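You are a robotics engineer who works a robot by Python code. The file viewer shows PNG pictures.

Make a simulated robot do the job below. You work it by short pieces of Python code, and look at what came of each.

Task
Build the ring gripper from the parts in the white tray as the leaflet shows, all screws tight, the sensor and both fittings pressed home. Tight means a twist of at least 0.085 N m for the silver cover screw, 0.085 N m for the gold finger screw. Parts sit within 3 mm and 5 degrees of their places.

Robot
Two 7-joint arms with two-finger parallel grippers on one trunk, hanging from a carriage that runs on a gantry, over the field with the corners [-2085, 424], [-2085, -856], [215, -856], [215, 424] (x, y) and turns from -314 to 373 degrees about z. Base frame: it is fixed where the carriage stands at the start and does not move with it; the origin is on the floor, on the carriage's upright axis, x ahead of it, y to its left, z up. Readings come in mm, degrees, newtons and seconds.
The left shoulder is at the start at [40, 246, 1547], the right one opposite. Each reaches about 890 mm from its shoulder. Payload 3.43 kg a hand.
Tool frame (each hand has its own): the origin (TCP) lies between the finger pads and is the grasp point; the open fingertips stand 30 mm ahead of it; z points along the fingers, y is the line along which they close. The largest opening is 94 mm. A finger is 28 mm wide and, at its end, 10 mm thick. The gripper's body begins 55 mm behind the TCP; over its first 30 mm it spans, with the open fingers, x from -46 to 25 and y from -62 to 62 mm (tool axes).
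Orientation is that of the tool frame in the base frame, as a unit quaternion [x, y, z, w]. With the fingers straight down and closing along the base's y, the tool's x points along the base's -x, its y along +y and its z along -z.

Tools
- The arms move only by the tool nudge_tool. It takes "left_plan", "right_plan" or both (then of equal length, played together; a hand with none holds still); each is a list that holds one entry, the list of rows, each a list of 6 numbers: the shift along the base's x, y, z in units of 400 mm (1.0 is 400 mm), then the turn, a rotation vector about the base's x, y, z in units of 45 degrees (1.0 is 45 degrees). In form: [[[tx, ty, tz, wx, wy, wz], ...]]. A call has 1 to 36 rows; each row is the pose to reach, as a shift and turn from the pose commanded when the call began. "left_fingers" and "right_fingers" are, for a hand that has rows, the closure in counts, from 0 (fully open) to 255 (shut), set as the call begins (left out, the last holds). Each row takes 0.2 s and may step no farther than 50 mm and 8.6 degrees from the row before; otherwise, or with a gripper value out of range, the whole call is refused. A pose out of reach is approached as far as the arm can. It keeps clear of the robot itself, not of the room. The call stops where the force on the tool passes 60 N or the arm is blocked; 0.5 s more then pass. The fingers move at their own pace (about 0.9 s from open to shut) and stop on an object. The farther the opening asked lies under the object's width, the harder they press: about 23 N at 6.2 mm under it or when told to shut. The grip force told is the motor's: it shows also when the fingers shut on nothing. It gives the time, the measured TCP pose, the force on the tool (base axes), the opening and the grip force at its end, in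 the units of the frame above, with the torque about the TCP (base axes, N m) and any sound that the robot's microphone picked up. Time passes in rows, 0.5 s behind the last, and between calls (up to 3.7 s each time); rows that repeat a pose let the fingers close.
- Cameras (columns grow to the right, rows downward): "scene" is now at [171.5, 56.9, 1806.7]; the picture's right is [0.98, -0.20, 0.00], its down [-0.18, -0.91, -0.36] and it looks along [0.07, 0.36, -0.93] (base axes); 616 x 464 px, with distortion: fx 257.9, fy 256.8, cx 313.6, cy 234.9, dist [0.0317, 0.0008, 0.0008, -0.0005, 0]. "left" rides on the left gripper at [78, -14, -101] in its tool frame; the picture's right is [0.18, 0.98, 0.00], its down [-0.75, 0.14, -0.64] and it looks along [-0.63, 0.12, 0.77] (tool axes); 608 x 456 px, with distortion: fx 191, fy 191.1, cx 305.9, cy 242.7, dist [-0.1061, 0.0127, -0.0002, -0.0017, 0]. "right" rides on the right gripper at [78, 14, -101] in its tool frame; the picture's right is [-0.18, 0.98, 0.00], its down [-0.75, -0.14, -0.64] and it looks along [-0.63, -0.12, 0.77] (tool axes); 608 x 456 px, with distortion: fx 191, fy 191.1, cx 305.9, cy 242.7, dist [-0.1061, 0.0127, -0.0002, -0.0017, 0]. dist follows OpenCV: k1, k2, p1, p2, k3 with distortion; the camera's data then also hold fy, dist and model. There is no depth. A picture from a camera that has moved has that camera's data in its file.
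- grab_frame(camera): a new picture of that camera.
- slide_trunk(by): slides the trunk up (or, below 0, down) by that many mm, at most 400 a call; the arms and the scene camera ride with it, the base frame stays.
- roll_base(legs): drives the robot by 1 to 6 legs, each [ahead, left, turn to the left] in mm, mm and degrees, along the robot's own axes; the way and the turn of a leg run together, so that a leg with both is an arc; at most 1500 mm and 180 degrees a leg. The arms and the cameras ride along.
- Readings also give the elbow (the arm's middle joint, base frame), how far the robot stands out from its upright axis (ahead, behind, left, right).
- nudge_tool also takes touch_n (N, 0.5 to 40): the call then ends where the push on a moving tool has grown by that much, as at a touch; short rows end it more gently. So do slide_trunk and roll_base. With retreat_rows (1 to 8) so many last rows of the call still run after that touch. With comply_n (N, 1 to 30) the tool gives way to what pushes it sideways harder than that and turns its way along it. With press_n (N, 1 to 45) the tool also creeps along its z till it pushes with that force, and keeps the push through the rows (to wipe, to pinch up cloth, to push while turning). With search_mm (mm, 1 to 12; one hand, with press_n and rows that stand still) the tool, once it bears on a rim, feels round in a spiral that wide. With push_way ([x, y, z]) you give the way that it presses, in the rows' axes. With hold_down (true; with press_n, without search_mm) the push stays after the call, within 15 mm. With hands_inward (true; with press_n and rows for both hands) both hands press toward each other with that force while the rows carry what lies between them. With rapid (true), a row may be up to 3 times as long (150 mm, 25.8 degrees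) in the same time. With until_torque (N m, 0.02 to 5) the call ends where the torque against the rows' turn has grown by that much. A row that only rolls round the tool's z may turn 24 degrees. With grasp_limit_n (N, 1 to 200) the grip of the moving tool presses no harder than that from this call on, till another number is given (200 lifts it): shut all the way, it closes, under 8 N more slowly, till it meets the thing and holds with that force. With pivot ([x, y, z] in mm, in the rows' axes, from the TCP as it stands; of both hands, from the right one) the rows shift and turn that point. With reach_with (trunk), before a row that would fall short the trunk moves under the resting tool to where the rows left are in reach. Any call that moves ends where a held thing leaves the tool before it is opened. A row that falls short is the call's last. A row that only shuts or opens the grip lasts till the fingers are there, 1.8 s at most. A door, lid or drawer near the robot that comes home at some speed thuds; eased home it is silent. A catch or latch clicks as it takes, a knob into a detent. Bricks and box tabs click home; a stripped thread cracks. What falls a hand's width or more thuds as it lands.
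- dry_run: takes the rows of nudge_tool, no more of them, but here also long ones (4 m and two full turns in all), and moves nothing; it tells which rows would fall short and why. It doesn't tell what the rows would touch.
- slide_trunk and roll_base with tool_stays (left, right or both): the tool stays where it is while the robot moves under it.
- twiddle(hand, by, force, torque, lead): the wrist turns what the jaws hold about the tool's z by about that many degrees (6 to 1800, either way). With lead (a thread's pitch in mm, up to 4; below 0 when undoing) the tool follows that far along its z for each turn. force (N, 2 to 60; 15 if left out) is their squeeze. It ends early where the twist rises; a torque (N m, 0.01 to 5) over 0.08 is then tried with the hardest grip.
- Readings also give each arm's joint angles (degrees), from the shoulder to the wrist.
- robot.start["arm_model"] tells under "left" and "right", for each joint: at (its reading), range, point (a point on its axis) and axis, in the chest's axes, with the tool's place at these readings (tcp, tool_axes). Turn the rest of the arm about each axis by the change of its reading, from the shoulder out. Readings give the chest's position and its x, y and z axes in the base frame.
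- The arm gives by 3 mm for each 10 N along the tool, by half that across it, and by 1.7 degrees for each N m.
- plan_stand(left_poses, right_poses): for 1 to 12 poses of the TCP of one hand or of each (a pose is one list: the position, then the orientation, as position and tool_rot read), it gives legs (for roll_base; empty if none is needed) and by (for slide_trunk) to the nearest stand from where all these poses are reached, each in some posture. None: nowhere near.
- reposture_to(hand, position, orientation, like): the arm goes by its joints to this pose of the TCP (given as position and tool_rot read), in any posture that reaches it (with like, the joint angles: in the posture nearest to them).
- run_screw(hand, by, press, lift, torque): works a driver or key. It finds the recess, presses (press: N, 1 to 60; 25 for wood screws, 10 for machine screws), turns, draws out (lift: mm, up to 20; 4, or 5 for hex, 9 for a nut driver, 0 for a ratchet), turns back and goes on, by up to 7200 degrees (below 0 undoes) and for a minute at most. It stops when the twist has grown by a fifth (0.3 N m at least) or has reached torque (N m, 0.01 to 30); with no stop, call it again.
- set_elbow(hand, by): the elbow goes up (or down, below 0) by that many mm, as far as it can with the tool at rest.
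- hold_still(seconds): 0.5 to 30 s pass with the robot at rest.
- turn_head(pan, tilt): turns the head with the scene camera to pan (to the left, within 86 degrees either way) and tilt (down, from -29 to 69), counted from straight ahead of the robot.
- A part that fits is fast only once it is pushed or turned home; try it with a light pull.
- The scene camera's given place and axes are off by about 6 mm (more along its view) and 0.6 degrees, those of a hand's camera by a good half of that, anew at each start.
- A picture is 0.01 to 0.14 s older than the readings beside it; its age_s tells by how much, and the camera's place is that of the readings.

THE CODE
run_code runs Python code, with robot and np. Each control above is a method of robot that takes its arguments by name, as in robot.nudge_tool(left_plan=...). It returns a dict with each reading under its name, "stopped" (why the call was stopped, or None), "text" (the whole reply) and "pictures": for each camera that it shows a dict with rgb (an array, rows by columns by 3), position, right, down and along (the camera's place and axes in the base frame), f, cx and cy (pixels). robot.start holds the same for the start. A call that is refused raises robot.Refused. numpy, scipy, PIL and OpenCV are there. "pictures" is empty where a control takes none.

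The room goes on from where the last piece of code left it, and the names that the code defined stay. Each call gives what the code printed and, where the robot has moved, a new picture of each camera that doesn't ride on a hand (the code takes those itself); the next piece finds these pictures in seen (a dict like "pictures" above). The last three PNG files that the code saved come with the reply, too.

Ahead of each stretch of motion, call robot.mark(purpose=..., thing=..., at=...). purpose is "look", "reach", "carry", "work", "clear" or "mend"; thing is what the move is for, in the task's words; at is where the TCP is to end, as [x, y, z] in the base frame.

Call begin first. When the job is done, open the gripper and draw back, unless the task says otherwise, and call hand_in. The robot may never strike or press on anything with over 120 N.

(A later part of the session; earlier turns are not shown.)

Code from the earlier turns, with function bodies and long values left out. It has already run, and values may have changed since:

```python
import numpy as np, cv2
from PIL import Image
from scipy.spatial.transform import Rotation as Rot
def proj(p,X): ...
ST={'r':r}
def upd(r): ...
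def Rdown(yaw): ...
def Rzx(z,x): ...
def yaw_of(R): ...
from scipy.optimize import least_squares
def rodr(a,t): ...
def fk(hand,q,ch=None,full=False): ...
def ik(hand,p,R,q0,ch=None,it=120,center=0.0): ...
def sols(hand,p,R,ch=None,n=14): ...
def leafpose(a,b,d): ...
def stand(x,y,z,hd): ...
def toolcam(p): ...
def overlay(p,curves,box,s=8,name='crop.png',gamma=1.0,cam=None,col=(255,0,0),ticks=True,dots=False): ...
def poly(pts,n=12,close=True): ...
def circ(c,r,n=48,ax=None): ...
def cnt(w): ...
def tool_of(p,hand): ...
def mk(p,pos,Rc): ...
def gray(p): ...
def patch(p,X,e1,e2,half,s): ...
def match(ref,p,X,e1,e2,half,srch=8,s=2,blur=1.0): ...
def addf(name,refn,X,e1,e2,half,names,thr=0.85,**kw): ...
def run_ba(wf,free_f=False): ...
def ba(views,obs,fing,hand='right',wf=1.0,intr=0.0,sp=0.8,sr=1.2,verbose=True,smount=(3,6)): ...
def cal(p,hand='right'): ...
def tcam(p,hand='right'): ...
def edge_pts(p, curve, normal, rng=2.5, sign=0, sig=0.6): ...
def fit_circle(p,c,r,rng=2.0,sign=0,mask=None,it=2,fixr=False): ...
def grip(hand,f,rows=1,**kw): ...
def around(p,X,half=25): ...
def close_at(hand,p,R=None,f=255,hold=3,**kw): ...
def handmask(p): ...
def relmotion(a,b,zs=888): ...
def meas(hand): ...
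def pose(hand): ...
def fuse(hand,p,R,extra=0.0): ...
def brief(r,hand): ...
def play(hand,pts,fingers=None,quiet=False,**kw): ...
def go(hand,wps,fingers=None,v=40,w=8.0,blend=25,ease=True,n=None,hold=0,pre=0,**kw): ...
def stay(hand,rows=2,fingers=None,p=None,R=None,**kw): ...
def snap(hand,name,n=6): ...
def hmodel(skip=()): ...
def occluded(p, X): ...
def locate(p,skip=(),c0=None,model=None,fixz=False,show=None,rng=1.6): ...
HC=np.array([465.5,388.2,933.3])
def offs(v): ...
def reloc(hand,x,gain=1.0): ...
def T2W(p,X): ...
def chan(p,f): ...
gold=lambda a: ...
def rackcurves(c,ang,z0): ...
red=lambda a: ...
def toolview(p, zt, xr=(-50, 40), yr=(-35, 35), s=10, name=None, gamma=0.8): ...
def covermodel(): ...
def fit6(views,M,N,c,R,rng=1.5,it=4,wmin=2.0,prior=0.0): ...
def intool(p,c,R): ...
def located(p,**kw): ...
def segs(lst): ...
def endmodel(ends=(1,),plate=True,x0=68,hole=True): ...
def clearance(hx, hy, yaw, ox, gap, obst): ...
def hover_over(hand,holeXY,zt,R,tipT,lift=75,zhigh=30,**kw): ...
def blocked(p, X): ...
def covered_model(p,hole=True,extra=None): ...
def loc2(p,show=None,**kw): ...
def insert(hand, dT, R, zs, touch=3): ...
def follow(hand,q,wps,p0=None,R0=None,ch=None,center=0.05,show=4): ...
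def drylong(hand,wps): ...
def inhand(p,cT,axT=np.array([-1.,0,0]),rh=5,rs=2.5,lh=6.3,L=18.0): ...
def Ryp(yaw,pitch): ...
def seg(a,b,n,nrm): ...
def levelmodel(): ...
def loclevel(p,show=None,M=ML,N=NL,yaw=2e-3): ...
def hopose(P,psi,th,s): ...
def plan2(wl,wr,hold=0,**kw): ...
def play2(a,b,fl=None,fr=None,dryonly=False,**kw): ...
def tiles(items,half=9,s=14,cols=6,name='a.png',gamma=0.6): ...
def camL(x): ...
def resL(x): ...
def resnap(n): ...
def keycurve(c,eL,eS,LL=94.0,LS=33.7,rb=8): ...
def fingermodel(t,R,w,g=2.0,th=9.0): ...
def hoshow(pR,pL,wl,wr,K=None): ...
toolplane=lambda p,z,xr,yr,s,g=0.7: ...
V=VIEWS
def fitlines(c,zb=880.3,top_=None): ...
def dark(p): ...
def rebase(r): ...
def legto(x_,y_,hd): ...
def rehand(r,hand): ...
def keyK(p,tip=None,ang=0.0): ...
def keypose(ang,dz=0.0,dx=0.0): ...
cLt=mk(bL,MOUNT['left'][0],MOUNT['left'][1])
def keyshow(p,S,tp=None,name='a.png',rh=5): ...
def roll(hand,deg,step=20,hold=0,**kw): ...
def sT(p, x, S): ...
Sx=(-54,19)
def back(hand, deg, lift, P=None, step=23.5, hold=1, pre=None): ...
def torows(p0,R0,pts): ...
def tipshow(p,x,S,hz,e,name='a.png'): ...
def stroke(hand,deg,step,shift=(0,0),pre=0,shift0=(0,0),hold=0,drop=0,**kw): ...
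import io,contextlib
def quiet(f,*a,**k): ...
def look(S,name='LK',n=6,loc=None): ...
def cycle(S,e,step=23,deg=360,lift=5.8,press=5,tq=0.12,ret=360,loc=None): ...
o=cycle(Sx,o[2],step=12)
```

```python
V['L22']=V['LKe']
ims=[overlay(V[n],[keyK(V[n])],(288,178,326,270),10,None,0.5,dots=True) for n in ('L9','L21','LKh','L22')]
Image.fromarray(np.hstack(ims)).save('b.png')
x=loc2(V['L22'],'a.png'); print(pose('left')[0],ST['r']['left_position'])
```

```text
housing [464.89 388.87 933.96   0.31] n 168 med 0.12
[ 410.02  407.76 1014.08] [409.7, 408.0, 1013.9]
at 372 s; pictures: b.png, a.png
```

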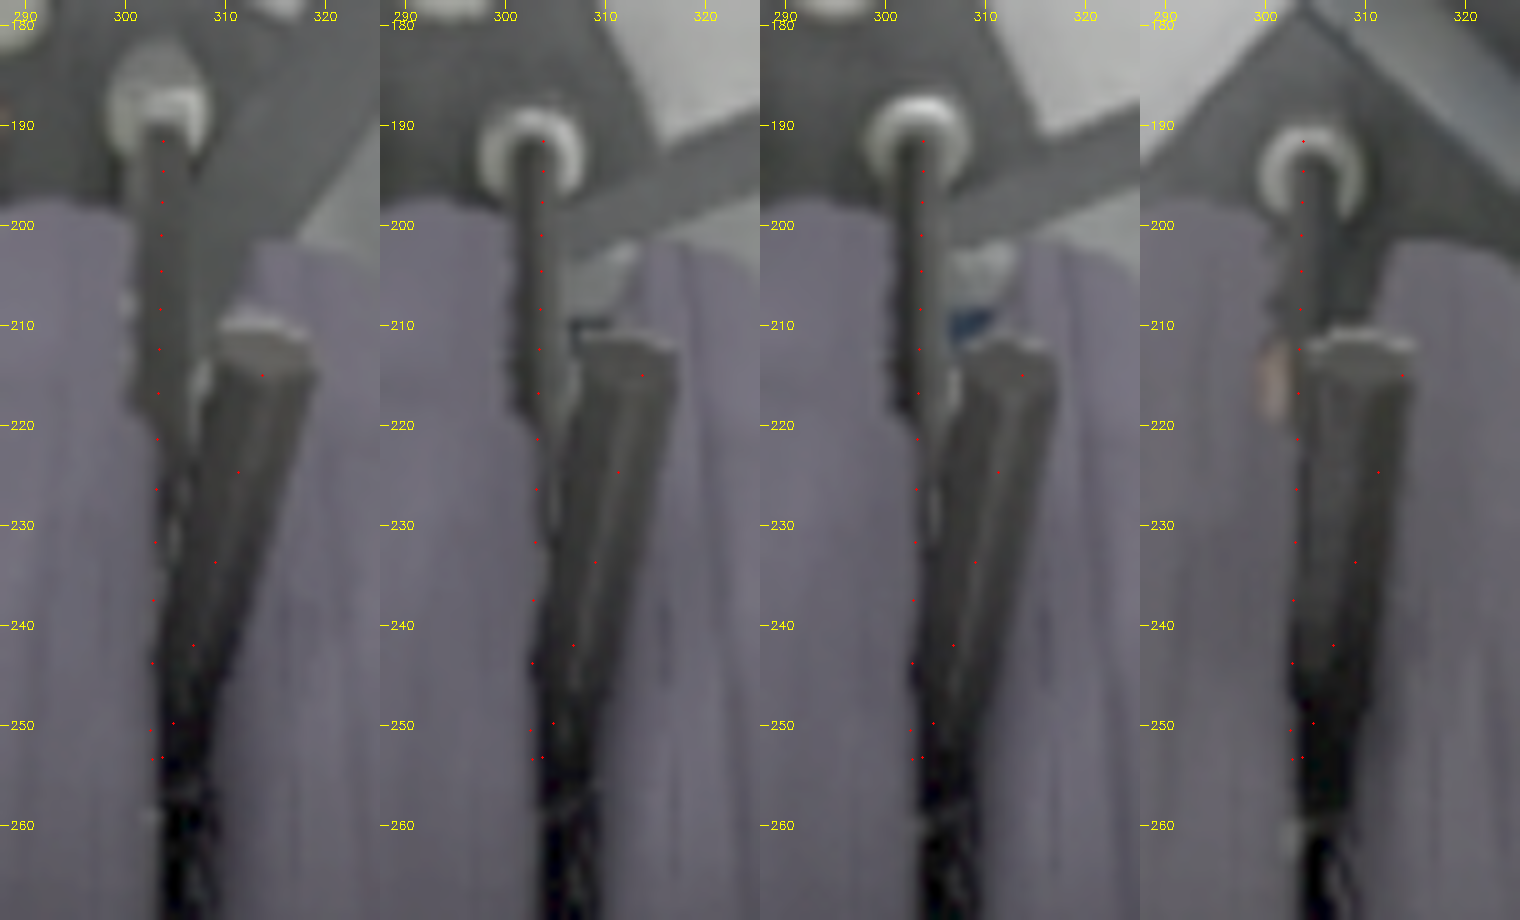

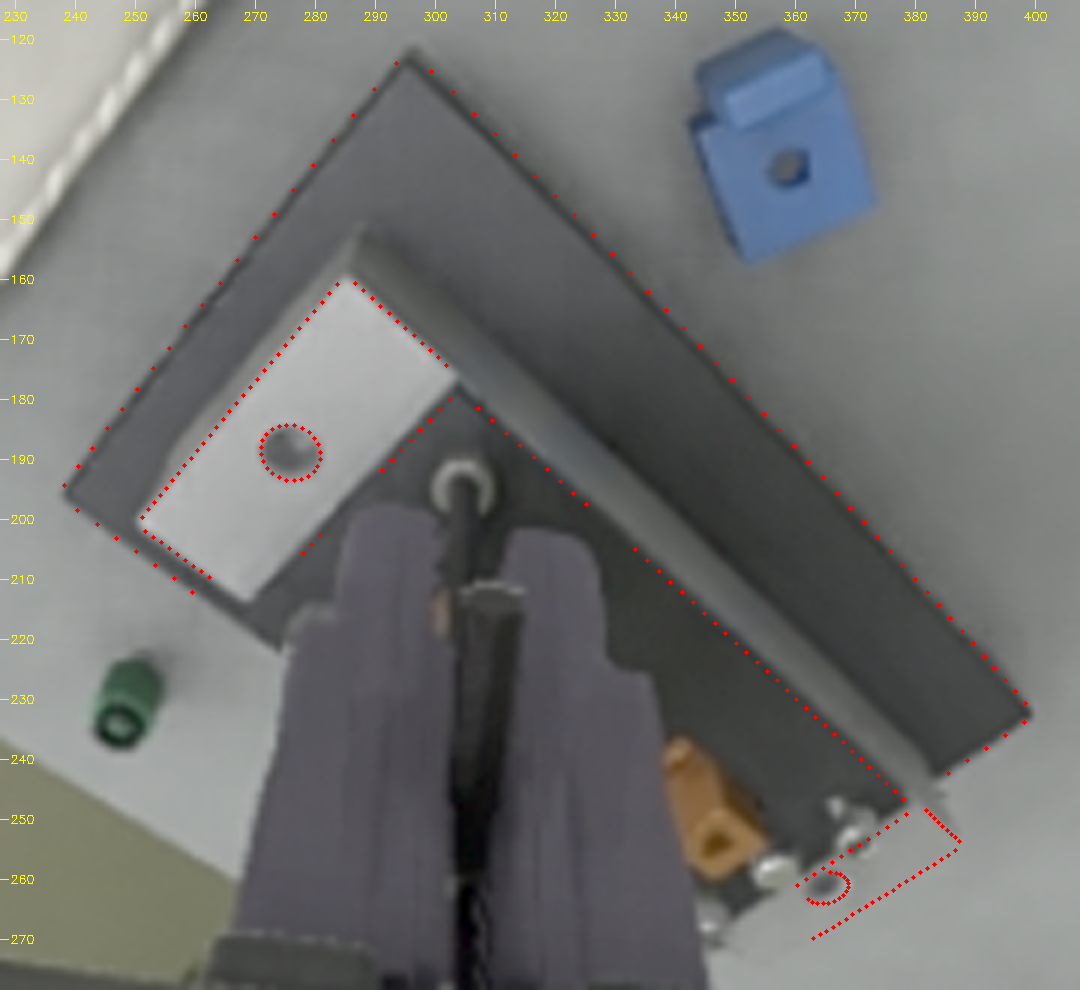

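```python
def keypts(dx,dz,th):
    Rk=Rot.from_rotvec([0,np.radians(th),0]); c=np.array([dx,0,-19+dz])
    a=np.linspace(0,np.pi/2,20); bend=np.c_[8-10.3*np.cos(a),0*a,8-10.3*np.sin(a)]
    return c+Rk.apply([0,0,94.]),c+Rk.apply([33.7,0,2.2]),c+Rk.apply(bend)
def keymeas(dx,dz,th):
    tp,se,b=keypts(dx,dz,th); return np.array([tp[0],proj(cLt,se)[1],proj(cLt,b)[:,1].max()])
m0=keymeas(0,0,0); print(m0)
for n,ob in (('L21',(-0.56,211.3,258.3)),('LKh',(-0.3,211.3,259)),('L22',(-0.44,211.0,260.2))):
    ob=np.array(ob)-[0,210.0,257.3]+[0,m0[1],m0[2]]
    s=least_squares(lambda v:keymeas(*v)-ob,[0,0,0]); print(n,s.x,'tip z %.1f'%keypts(*s.x)[0][2],np.sqrt(np.diag(np.linalg.inv(s.jac.T@s.jac)))*0.4)
p=snap('left','L22b',20)
ims=[overlay(V[n],[],(292,200,324,268),14,None,0.4) for n in ('L8','LKh','L22b')]
Image.fromarray(np.hstack(ims)).save('a.png')
```

```text
[  0.   209.45 257.93]
L21 [-0.6  -0.25  0.03] tip z 74.7 [0.54 0.79 0.36]
LKh [ 0.07 -1.51 -0.23] tip z 73.5 [0.53 0.78 0.35]
L22 [ 1.3  -3.7  -1.06] tip z 71.3 [0.51 0.74 0.34]
at 372 s; pictures: a.png
```

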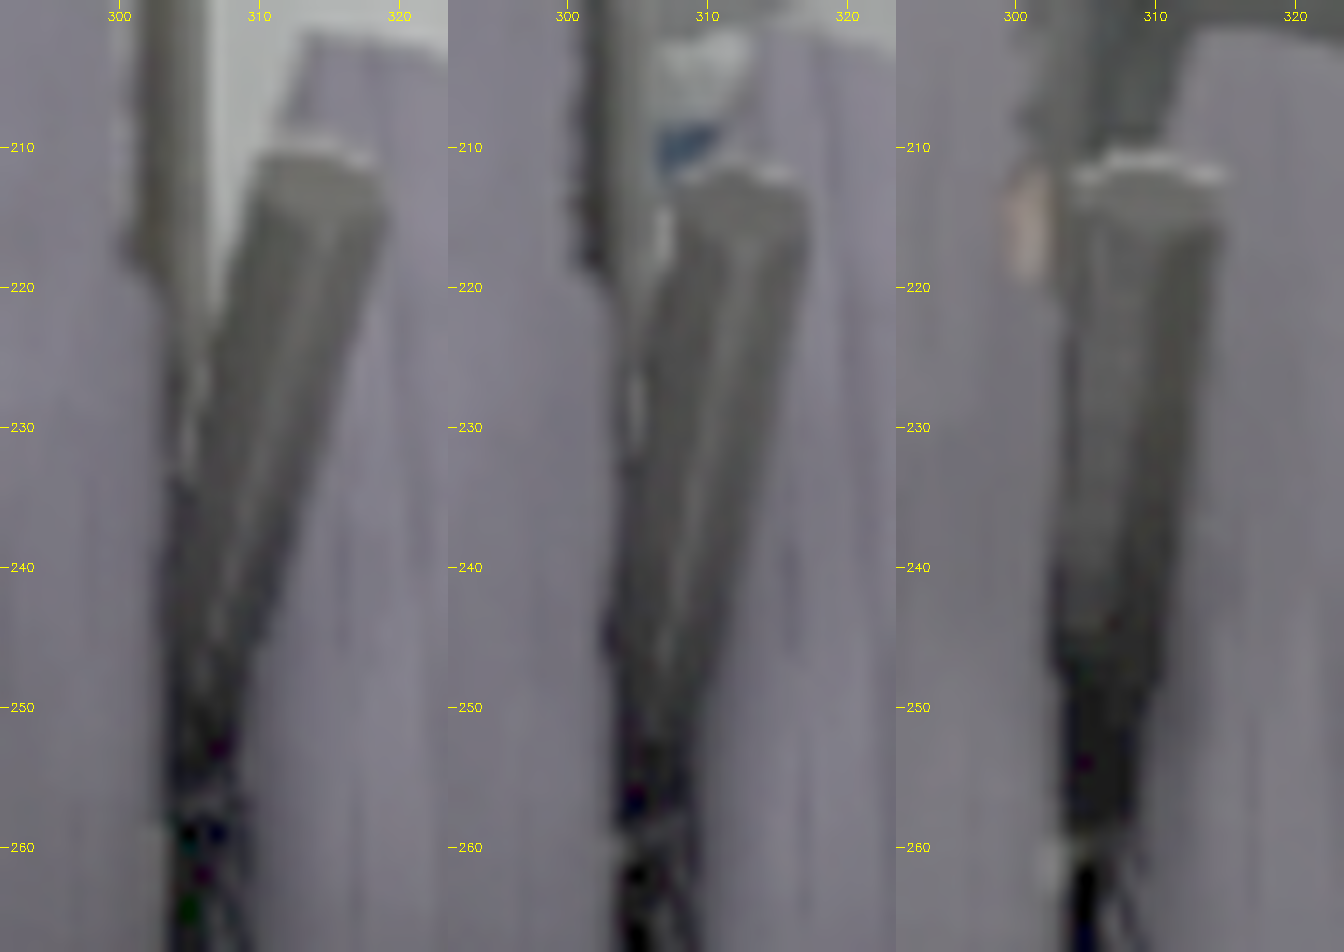

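```python
ktz=71.3
def sT(p,x,S):
    tip=p['t']+p['R'].apply([0,0,ktz]); d=p['R'].inv().apply(x[:3]+[S[0],S[1],tip[2]-x[2]]-p['t']); return d[:2],tip[2]-x[2]
def look(S,name='LK',n=6,loc=None):
    p=snap('left',name,n); x=quiet(loc or loc2,p); ax,h_=sT(p,x,S); return p,x,ax,h_
def tipshow(p,x,S,hz,e,name='a.png'):
    tip=p['t']+p['R'].apply([e[0],e[1],ktz]); Sw=x[:3]+[S[0],S[1],hz]; u,v=proj(p,tip); box=(u-13,v-15,u+13,v+11)
    a=overlay(p,[circ(Sw,5),circ(tip,2.3)],box,18,None,0.7,dots=True); b=overlay(p,[],box,18,None,0.7); c=overlay(p,[],(294,202,322,280),6,None,0.45)
    Image.fromarray(np.hstack([a,b,np.pad(c,((0,max(0,a.shape[0]-c.shape[0])),(0,0),(0,0)))[:a.shape[0]]])).save(name)
    ax,h_=sT(p,x,S); print('axis in tool',ax.round(2),'tip',np.round(e,2),'tip height %.2f'%h_)
r,d=stroke('left',16,1.5,until_torque=0.13)
p,x,a,h_=look(Sx,'L23'); tipshow(p,x,Sx,12,a)
```

```text
left t 374.1 p [410.1, 407.6, 1014.3] inn [0.3, -0.3, 0.3] yaw 115.3 z [-0.0, 0.001, -1.0] F [-0.5, 0.8, -0.1] T [0.0, -0.01, 0.11] w 8.6 f 23.1 q [67, 34, -104, 102, -67, -24, 53]
   >> stopped in row 6 (left hand): the torque grew by the amount asked; the commanded pose is now the measured one ["left joints allow a turn about the tool's z of: [240.0, -120.0]", 'stopped in row 6 (left hand): the torque grew by the amount asked; the commanded pose is now the measured one']
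   turned 6.8 None
axis in tool [ 0.22 -0.07] tip [ 0.22 -0.07] tip height 9.18
at 374 s; pictures: scene, a.png
```

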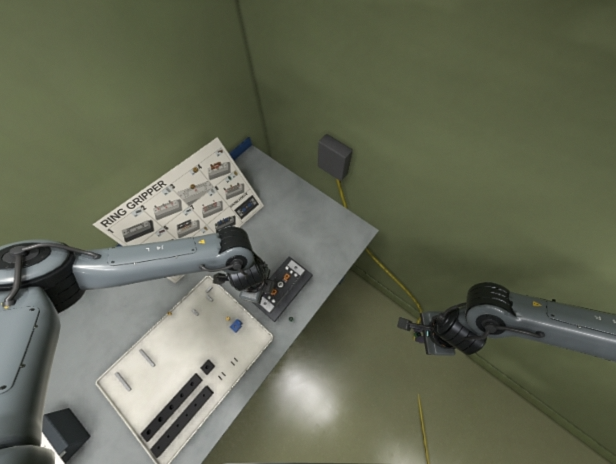

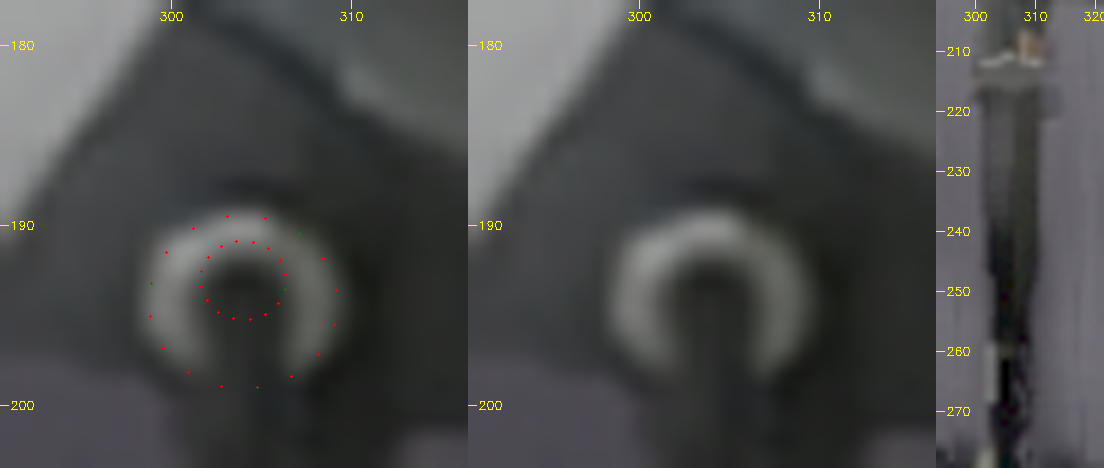

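```python
def yawrange(P):
    # the most anticlockwise yaw that the left wrist reaches with the TCP at P
    t,R=pose('left'); y0=yaw_of(R); q=np.array(ST['r']['left_joint angles'],float)
    room=int(ST['r']['text'].split("left joints allow a turn about the tool's z of: [")[1].split(',')[1].split(']')[0].split('.')[0])
    best=None
    for b in range(-room-50,-room+50,4):
        pts=[(P,Rdown(y0))]+[(P,Rdown(y0+a)) for a in np.linspace(0,b,8)[1:]]
        if 'every row' in robot.dry_run(left_plan=[torows(t,R,pts)])['text']: best=b
        else: break
    return best
def goto_screw(S,e,htip,bk,ease=6,clear=20):
    t,R=pose('left'); y0=yaw_of(R); x_=look.x; Rend=Rdown(y0+bk)
    P=x_[:3]+[S[0],S[1],htip]-Rend.apply([e[0],e[1],ktz]); zc=max(P[2],x_[2]+clear+ktz)
    R1=Rdown(y0+ease); pts=[(t,R1),(np.r_[t[:2],zc],R1)]
    n=int(np.ceil(np.linalg.norm(P[:2]-t[:2])/38)); a=ease
    for i in range(1,n+1):
        a=min(a+8,bk); pts.append((np.r_[t[:2]+(P[:2]-t[:2])*i/n,zc],Rdown(y0+a)))
    if zc>P[2]+0.01: pts.append((P,Rdown(y0+a)))
    m=int(np.ceil((bk-a)/23.5))
    if m>0:
        w=np.ones(m+1); w[0]=0.5; w[-1]=0.5; pts+=[(P,Rdown(y0+a+v)) for v in np.cumsum(w)/w.sum()*(bk-a)]
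    return play('left',pts+[pts[-1]])
look.x=x; Sx=(-54,-19); e=np.array([0.2,-0.3])
bk=yawrange(HC+[*Sx,20+ktz]); print(bk,yaw_of(pose('left')[1])+bk)
robot.mark(purpose='reach',thing='silver cover screw',at=(HC+[*Sx,19+ktz]).tolist())
r=goto_screw(Sx,e,19,bk-3,clear=19)
p,x,a,h_=look(Sx,'L24',10); tipshow(p,x,Sx,16.3,e); overlay(p,[],(240,150,360,240),8,'b.png',0.7);
```

```text
118 233.33078250291112
left t 376.6 p [410.4, 370.9, 1024.3] inn [1.3, 1.6, 0.5] yaw -129.8 z [-0.001, -0.001, -1.0] F [-0.6, 0.7, 1.0] T [0.0, 0.01, 0.0] w 8.5 f 22.9 q [60, 32, -95, 105, -75, -30, 172]
   >> None ["left joints allow a turn about the tool's z of: [360.0, 0.0]"]
axis in tool [ 1.77 -1.44] tip [ 0.2 -0.3] tip height 19.10
at 377 s; pictures: scene, a.png, b.png
```

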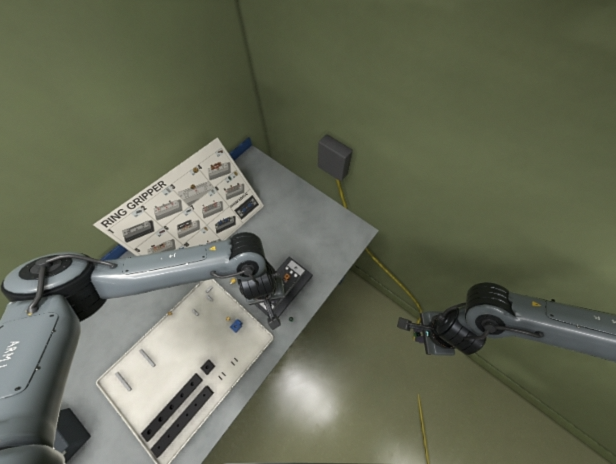

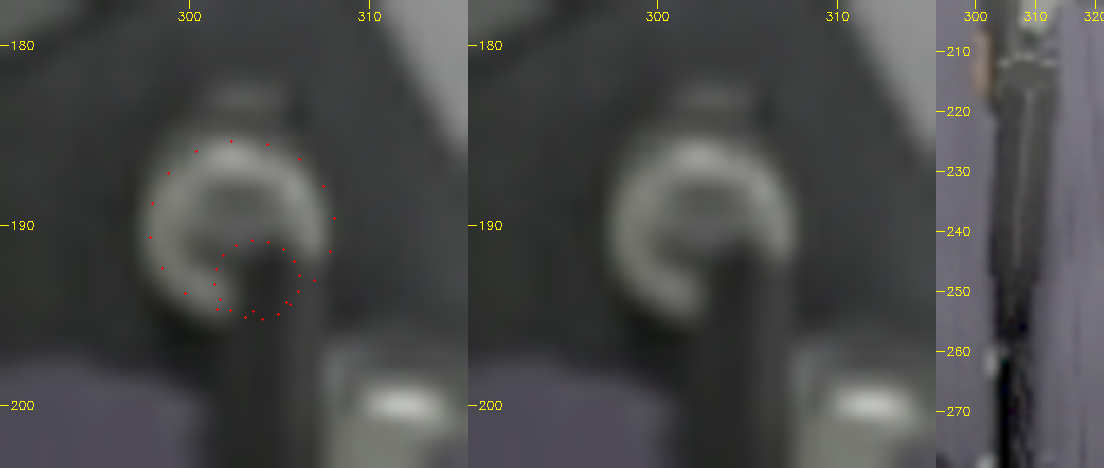

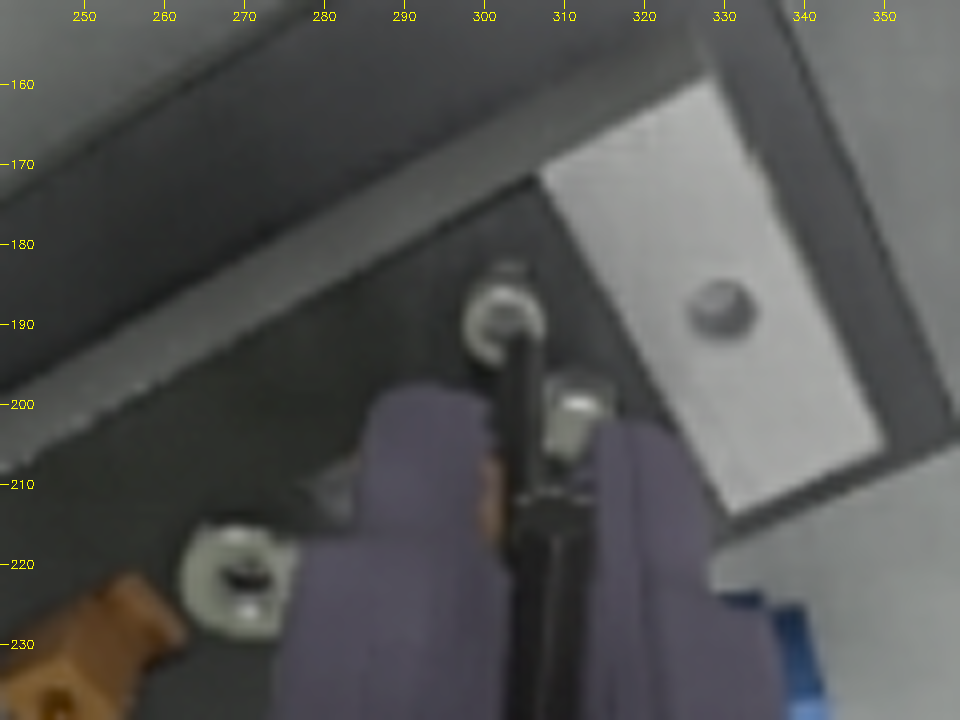

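```python
def trim(dx,dy,dz=0,rows=2):
    t,R=pose('left'); Rv=Rdown(yaw_of(R)); return quiet(play,'left',[(t+Rv.apply([dx,dy,dz]),Rv)]*rows)
e=np.array([-0.2,0.7]); r=trim(1.2,-2.3,0.8)
p,x,a,h_=look(Sx,'L25',10); tipshow(p,x,Sx,16.3,e)
```

```text
axis in tool [0.78 1.64] tip [-0.2  0.7] tip height 18.42
at 377 s; pictures: scene, a.png
```

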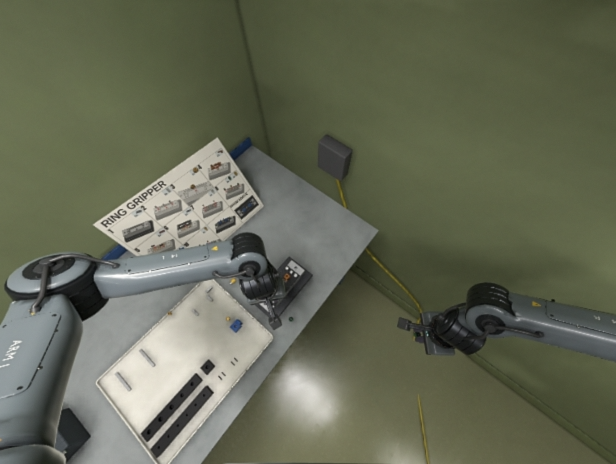

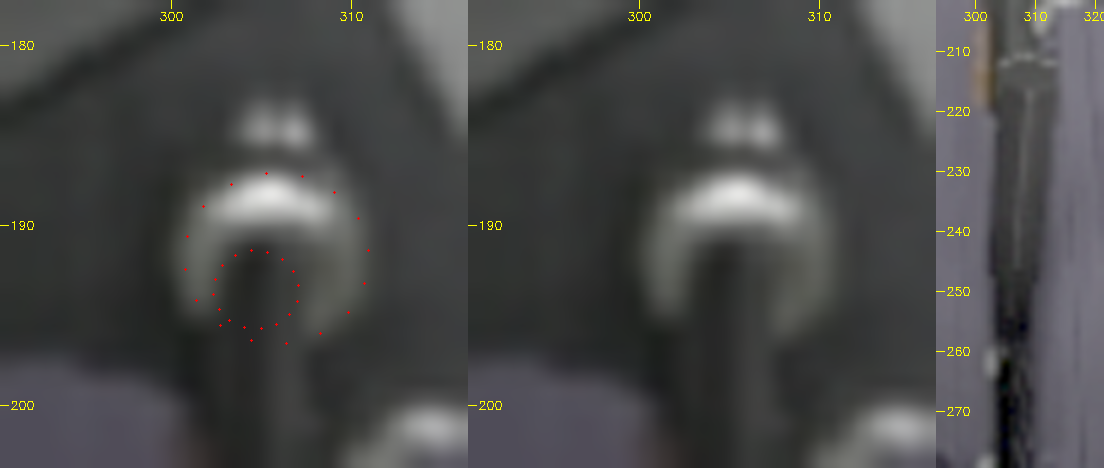

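```python
def stroke2(segs,corr=(0,0),cen=(0,0),pre=3,**kw):
    hand='left'; t,R=pose(hand); Rv=Rdown(yaw_of(R)); z=np.array([0,0,-1.]); an=[]; a0=0
    for i,(deg,step) in enumerate(segs):
        n=int(np.ceil(deg/step)); w=np.ones(n)
        if i==0 and step>12: w=np.r_[0.5,w]
        if i==len(segs)-1 and step>12: w=np.r_[w,0.5]
        an+=list(a0+np.cumsum(w)/w.sum()*deg); a0+=deg
    q0=t+Rv.apply([*corr,0]); q=q0+Rv.apply([*cen,0])
    pts=[(q0,Rv)]*pre+([(q,Rv)] if np.any(cen) else [])+[(q,Rot.from_rotvec(z*np.radians(a))*Rv) for a in an]
    r=upd(robot.nudge_tool(left_plan=[torows(t,R,pts)],**kw)); mp,mR=meas(hand); done=a0
    if r['stopped']:
        done=(yaw_of(R)-yaw_of(mR))%360; row=int(r['stopped'].split('row ')[1].split(' ')[0]) if 'row ' in r['stopped'] else 99
        if done>300 and row<8: done-=360
    fuse(hand,q,Rot.from_rotvec(z*np.radians(done))*Rv,np.array([0.05,0.05,30 if 'press_n' in kw else 0.02]))
    return r,done
def report(r,d,S,loc=None):
    p,x,a,h_=look(S,'LKe',loc=loc); look.x=x
    print('t',r['t'],'turned %.0f'%d,'stop',r['stopped'],'F',r['left_wrist_force'],'T',r['left_torque'],'w',r['left_grip_width'],'j7',r['left_joint angles'][6],'| axis',a.round(2),'tip height %.2f'%h_,[l for l in r['text'].split('head pan')[1].split('\n')[1:] if not l.startswith('stopped')])
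    return p,x,a,h_,r,d
def cycle(S,e,segs=((360,23),),lift=5.5,press=3,tq=0.12,ret=360,loc=None,e0=(0,-0.3)):
    r=back('left',ret,lift)
    if r['stopped']: print('STOP',r['stopped']); return None
    p,x,a,h_=look(S,'LKh',loc=loc); corr=a-e; print('hover: axis',a.round(2),'tip height %.2f'%h_,'corr',corr.round(2))
    if np.linalg.norm(corr)>2.5: print('too far'); return None
    cen=e-e0
    r,d=stroke2(segs,corr,cen if np.linalg.norm(cen)>0.8 else (0,0),press_n=press,until_torque=tq)
    return report(r,d,S,loc)
robot.mark(purpose='work',thing='silver cover screw',at=(HC+[*Sx,9+ktz]).tolist())
r,d=stroke2(((70,10),(290,23)),(0.8,0.65),(-0.2,0.8),pre=4,press_n=3,until_torque=0.12)
o=report(r,d,Sx); tipshow(o[0],o[1],Sx,15.4,o[2])
```

```text
t 382.9 turned 360 stop None F [-0.9, -0.2, 3.9] T [-0.01, 0.04, 0.04] w 8.3 j7 -170.3 | axis [ 0.48 -0.1 ] tip height 12.22 []
axis in tool [ 0.48 -0.1 ] tip [ 0.48 -0.1 ] tip height 12.22
at 383 s; pictures: scene, a.png
```

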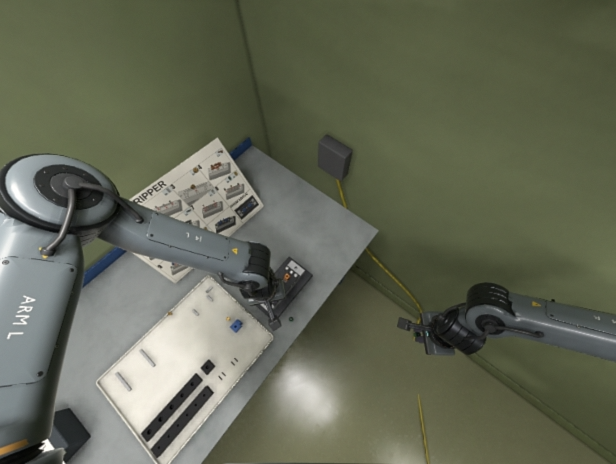

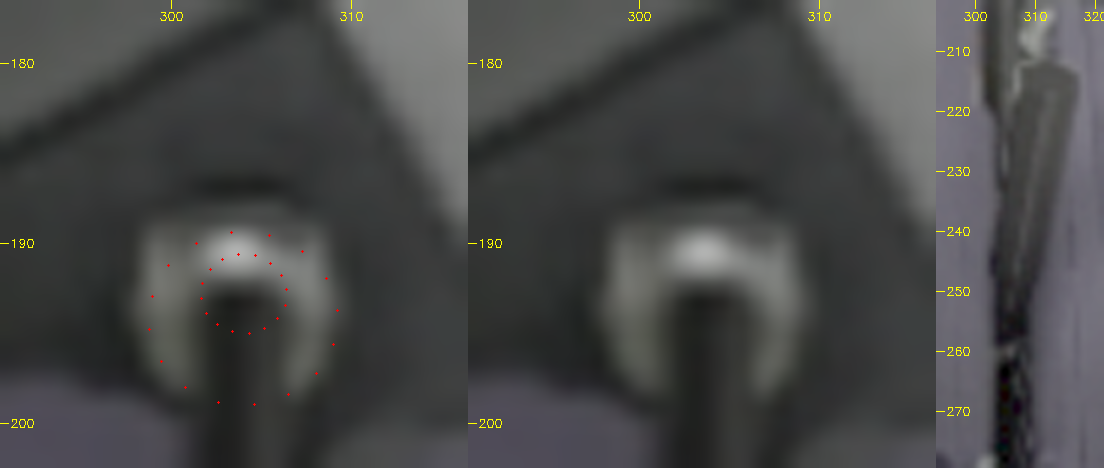

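```python
def finish(S,o,seat,loc=None,maxc=5):
    for i in range(maxc):
        h0=o[3]; left=h0-seat
        segs=((360,23),) if left>1.55 else (((120,23),(240,10)) if left>1.0 else ((360,12),))
        o2=cycle(S,o[2],segs,tq=0.10,loc=loc)
        if o2 is None: return o,False
        o=o2
        if o[4]['stopped']: break
        if o[3]>h0-0.2: print('no advance'); return o,False
    if o[4]['stopped'] and 'torque' in o[4]['stopped'] and o[3]<seat+0.9:
        if o[5]>345: print('near the wrist limit'); return o,False
        r,d=stroke2(((min(22,362-o[5]),1.5),),pre=0,until_torque=0.13); o=report(r,d,S,loc); return o,bool(r['stopped'])
    return o,False
o,ok=finish(Sx,o,9.1); print(ok); tipshow(o[0],o[1],Sx,12,o[2])
```

```text
hover: axis [-0.09  0.1 ] tip height 17.40 corr [-0.57  0.2 ]
t 391.9 turned 360 stop None F [-1.4, 0.0, 2.9] T [-0.02, 0.04, 0.04] w 8.3 j7 -170.4 | axis [ 1.38 -0.96] tip height 10.28 []
hover: axis [0.43 0.01] tip height 16.30 corr [-0.95  0.97]
t 403.5 turned 360 stop None F [-0.6, -1.1, 3.4] T [0.02, -0.01, -0.01] w 8.3 j7 -171.0 | axis [ 0.73 -1.04] tip height 13.67 []
no advance
False
axis in tool [ 0.73 -1.04] tip [ 0.73 -1.04] tip height 13.67
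at 404 s; pictures: scene, a.png
```

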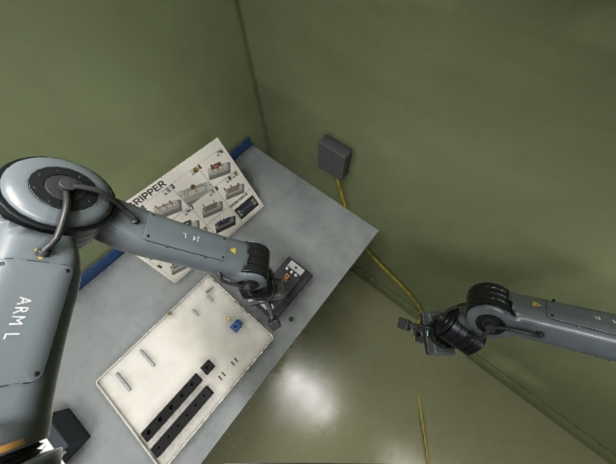

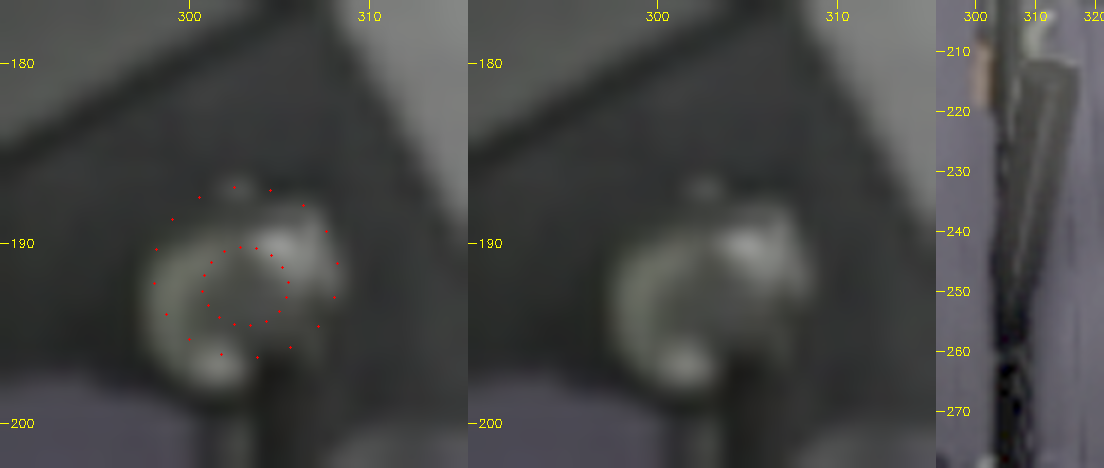

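```python
def tipgrid(p,x,S,hz,e,name='a.png'):
    # the picture redrawn on the plane of the head's top and on the plane of the key's tip, in the tool's x (up) and y (right)
    zt=p['t'][2]-ktz; ims=[]
    for z_,c,rad in ((x[2]+hz,sT(p,x,S)[0],5),(zt,e,2.3)):
        im=toolview(p,z_,(-10,10),(-10,10),24,None,0.75); cc=(int((c[1]+10)*24),int((10-c[0])*24))
        for k in range(24): cv2.circle(im,(int(cc[0]+rad*24*np.cos(k*np.pi/12)),int(cc[1]+rad*24*np.sin(k*np.pi/12))),1,(255,0,0),-1)
        ims.append(im)
    c=overlay(p,[],(294,202,322,282),6,None,0.45)
    Image.fromarray(np.hstack([i[:480] for i in ims]+[c[:480]])).save(name)
    ax,h_=sT(p,x,S); print('axis in tool',ax.round(2),'tip guess',np.round(e,2),'tip height %.2f'%h_)
e=np.array([-4.5,1.5]); t,R=pose('left'); P=o[1][:3]+[*Sx,0]-Rdown(yaw_of(R)).apply([*e,0])
robot.mark(purpose='mend',thing='hex key',at=[P[0],P[1],t[2]+3])
r=back('left',360,3.2,P); p,x,a,h_=look(Sx,'LKh',10); tipgrid(p,x,Sx,13.6,e)
```

```text
axis in tool [-4.56  1.51] tip guess [-4.5  1.5] tip height 15.97
at 408 s; pictures: scene, a.png
```

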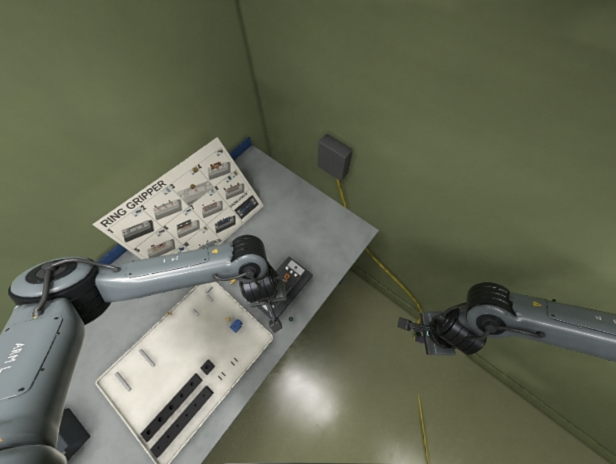

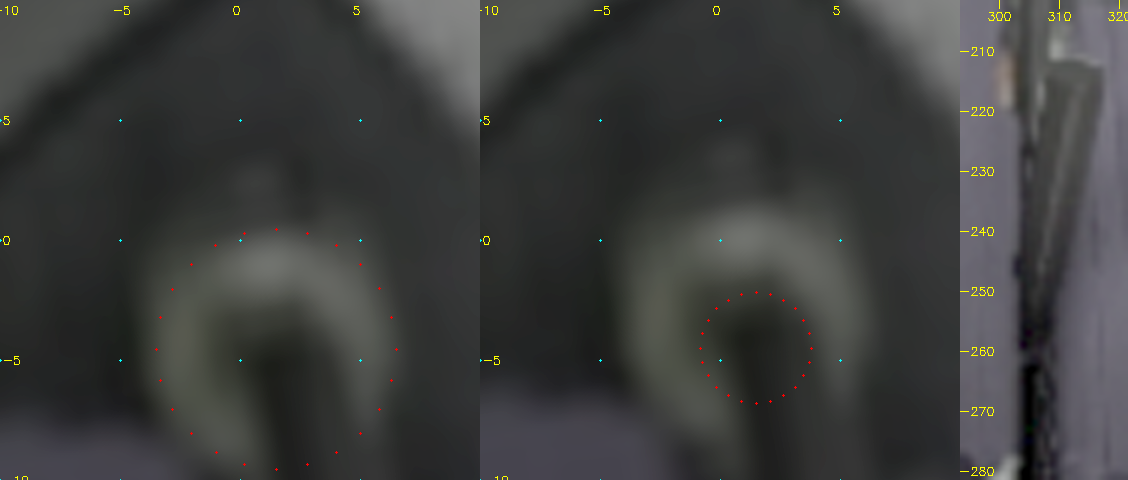

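```python
def enter(e,corr,deg=64,press=3,pre=3,step=8):
    t,R=pose('left'); Rv=Rdown(yaw_of(R)); q=t+Rv.apply([*corr,0]); c=q+Rv.apply([*e,0]); pts=[(q,Rv)]*pre
    for a in np.linspace(0,deg,int(np.ceil(deg/step))+1)[1:]:
        Ra_=Rdown(yaw_of(R)-a); pts.append((c-Ra_.apply([*e,0]),Ra_))
    r=quiet(play,'left',pts,press_n=press,until_torque=0.10); return r,(yaw_of(R)-yaw_of(pose('left')[1]))%360
e=np.array([-4.8,2.0])
r,d=enter(e,(0.1,-0.9)); o=report(r,d,Sx); tipgrid(o[0],o[1],Sx,13.4,o[2])
```

```text
t 410.6 turned 64 stop None F [-0.3, 1.0, 3.6] T [-0.02, 0.02, 0.03] w 8.3 j7 109.7 | axis [-3.86  2.6 ] tip height 13.38 []
axis in tool [-3.86  2.6 ] tip guess [-3.86  2.6 ] tip height 13.38
at 411 s; pictures: scene, a.png
```

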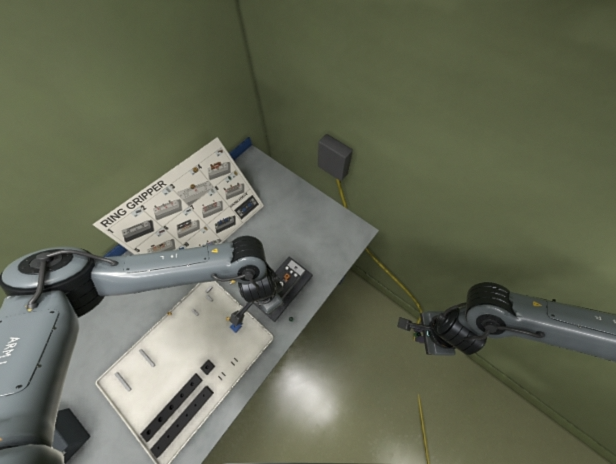

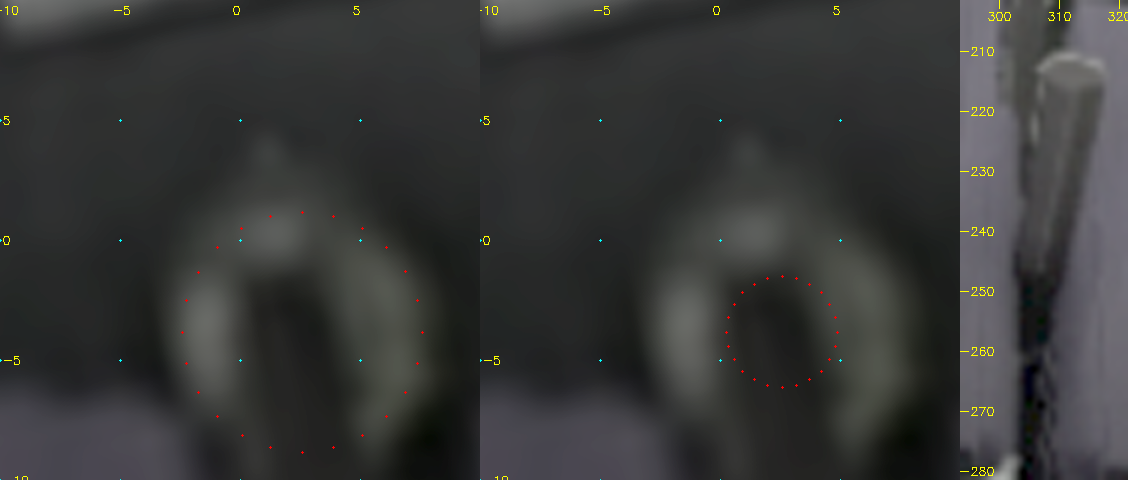

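```python
t,R=pose('left'); Rv=Rdown(yaw_of(R)); q=t+Rv.apply([-3.9,2.6,0])
pts=[((t+q)/2,Rv),(q,Rv)]+[(q,Rdown(yaw_of(R)-a)) for a in np.arange(8,97,8)]
r=quiet(play,'left',pts,press_n=4,until_torque=0.10); o=report(r,96,Sx); tipgrid(o[0],o[1],Sx,13.6,o[2])
```

```text
t 414.6 turned 96 stop None F [0.2, 0.2, 3.5] T [0.02, -0.02, 0.02] w 8.3 j7 16.2 | axis [0.62 0.58] tip height 13.04 []
axis in tool [0.62 0.58] tip guess [0.62 0.58] tip height 13.04
at 415 s; pictures: scene, a.png
```

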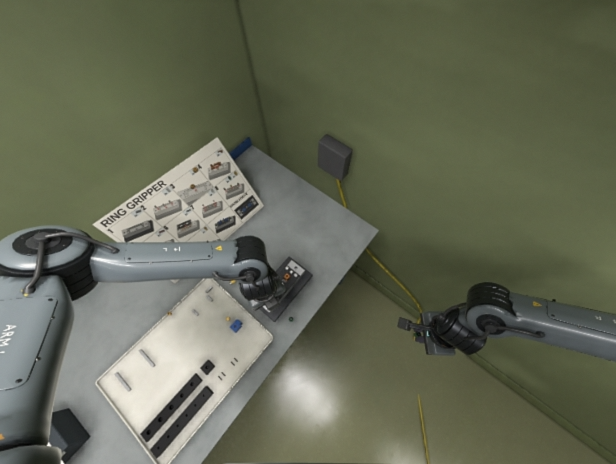

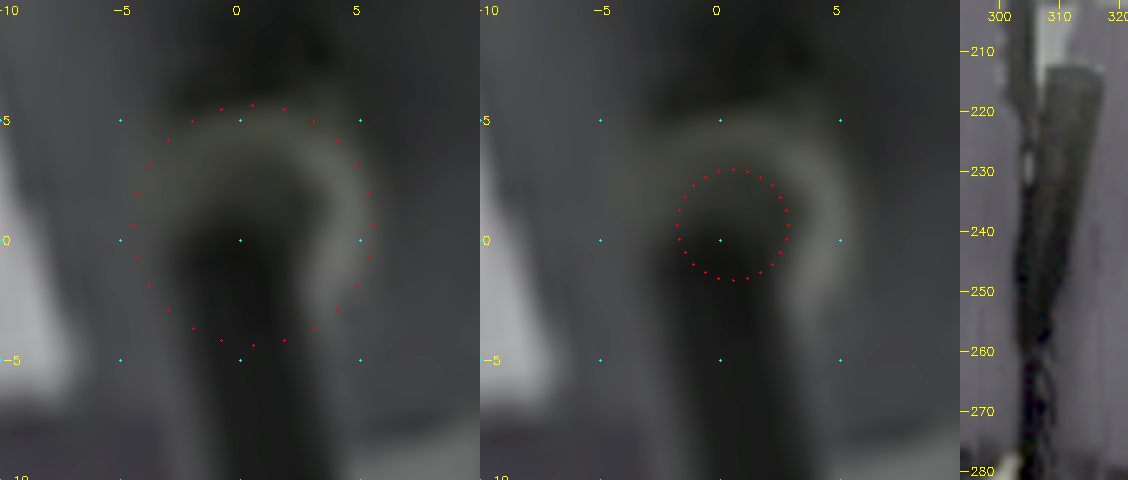

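```python
e=np.array([-1.5,-0.3]); t,R=pose('left'); Rv=Rdown(yaw_of(R)); q=t+Rv.apply([2.1,0.7,-2.8])
r=quiet(play,'left',[(t+[0,0,2.8],Rv),(q,Rv),(q,Rv)])
p,x,a,h_=look(Sx,'LKh',14); tipgrid(p,x,Sx,13.2,e); overlay(p,[],(250,120,400,230),7,'b.png',0.6);
```

```text
axis in tool [-1.1  -0.48] tip guess [-1.5 -0.3] tip height 14.24
at 415 s; pictures: scene, a.png, b.png
```

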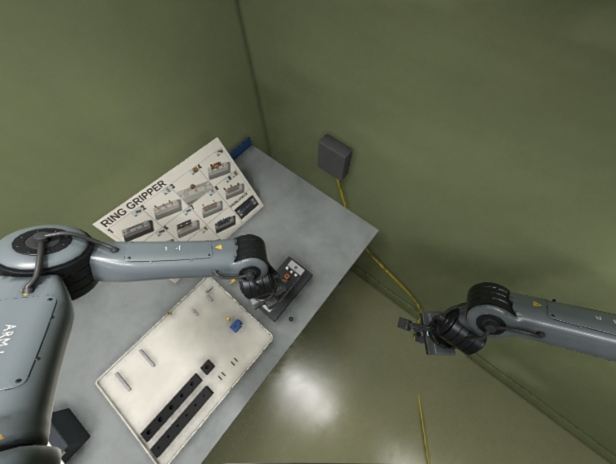

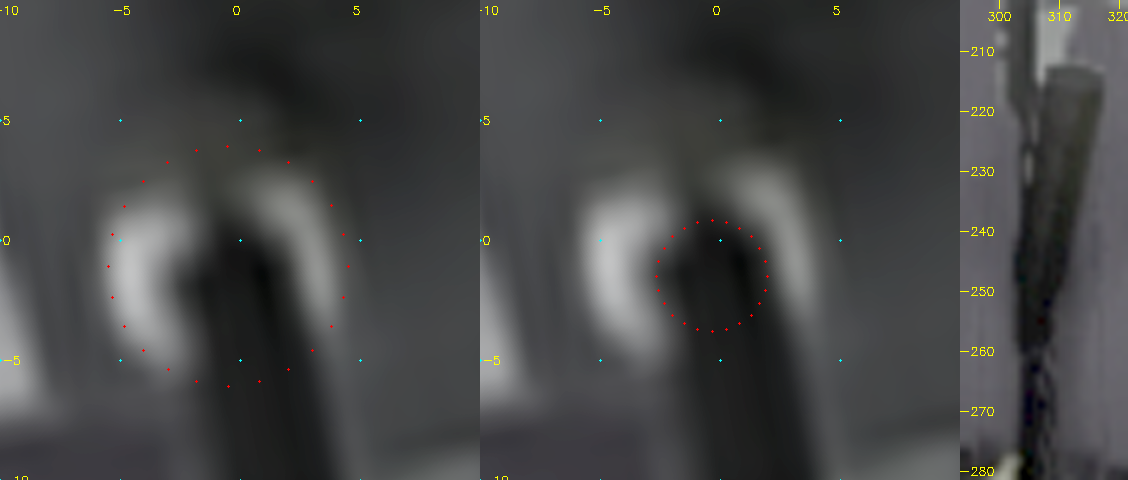

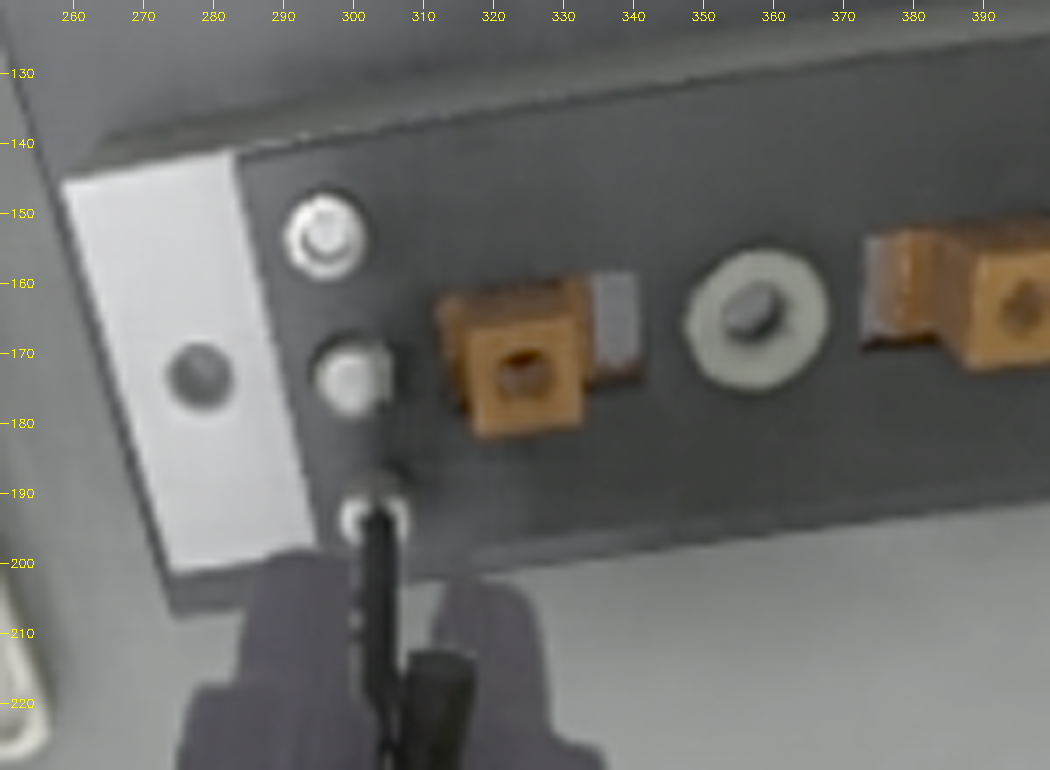

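```python
robot.mark(purpose='work',thing='silver cover screw',at=(HC+[*Sx,9+ktz]).tolist())
e=np.array([-1.4,-0.2]); r,d=enter(e,(0.2,-0.4),deg=120,press=4,pre=2); o=report(r,d,Sx); tipgrid(o[0],o[1],Sx,13.0,o[2])
```

```text
t 419.1 turned 120 stop None F [-0.4, -0.4, 3.6] T [0.02, -0.02, -0.01] w 8.3 j7 -97.7 | axis [-0.84  0.77] tip height 7.97 []
axis in tool [-0.84  0.77] tip guess [-0.84  0.77] tip height 7.97
at 419 s; pictures: scene, a.png
```

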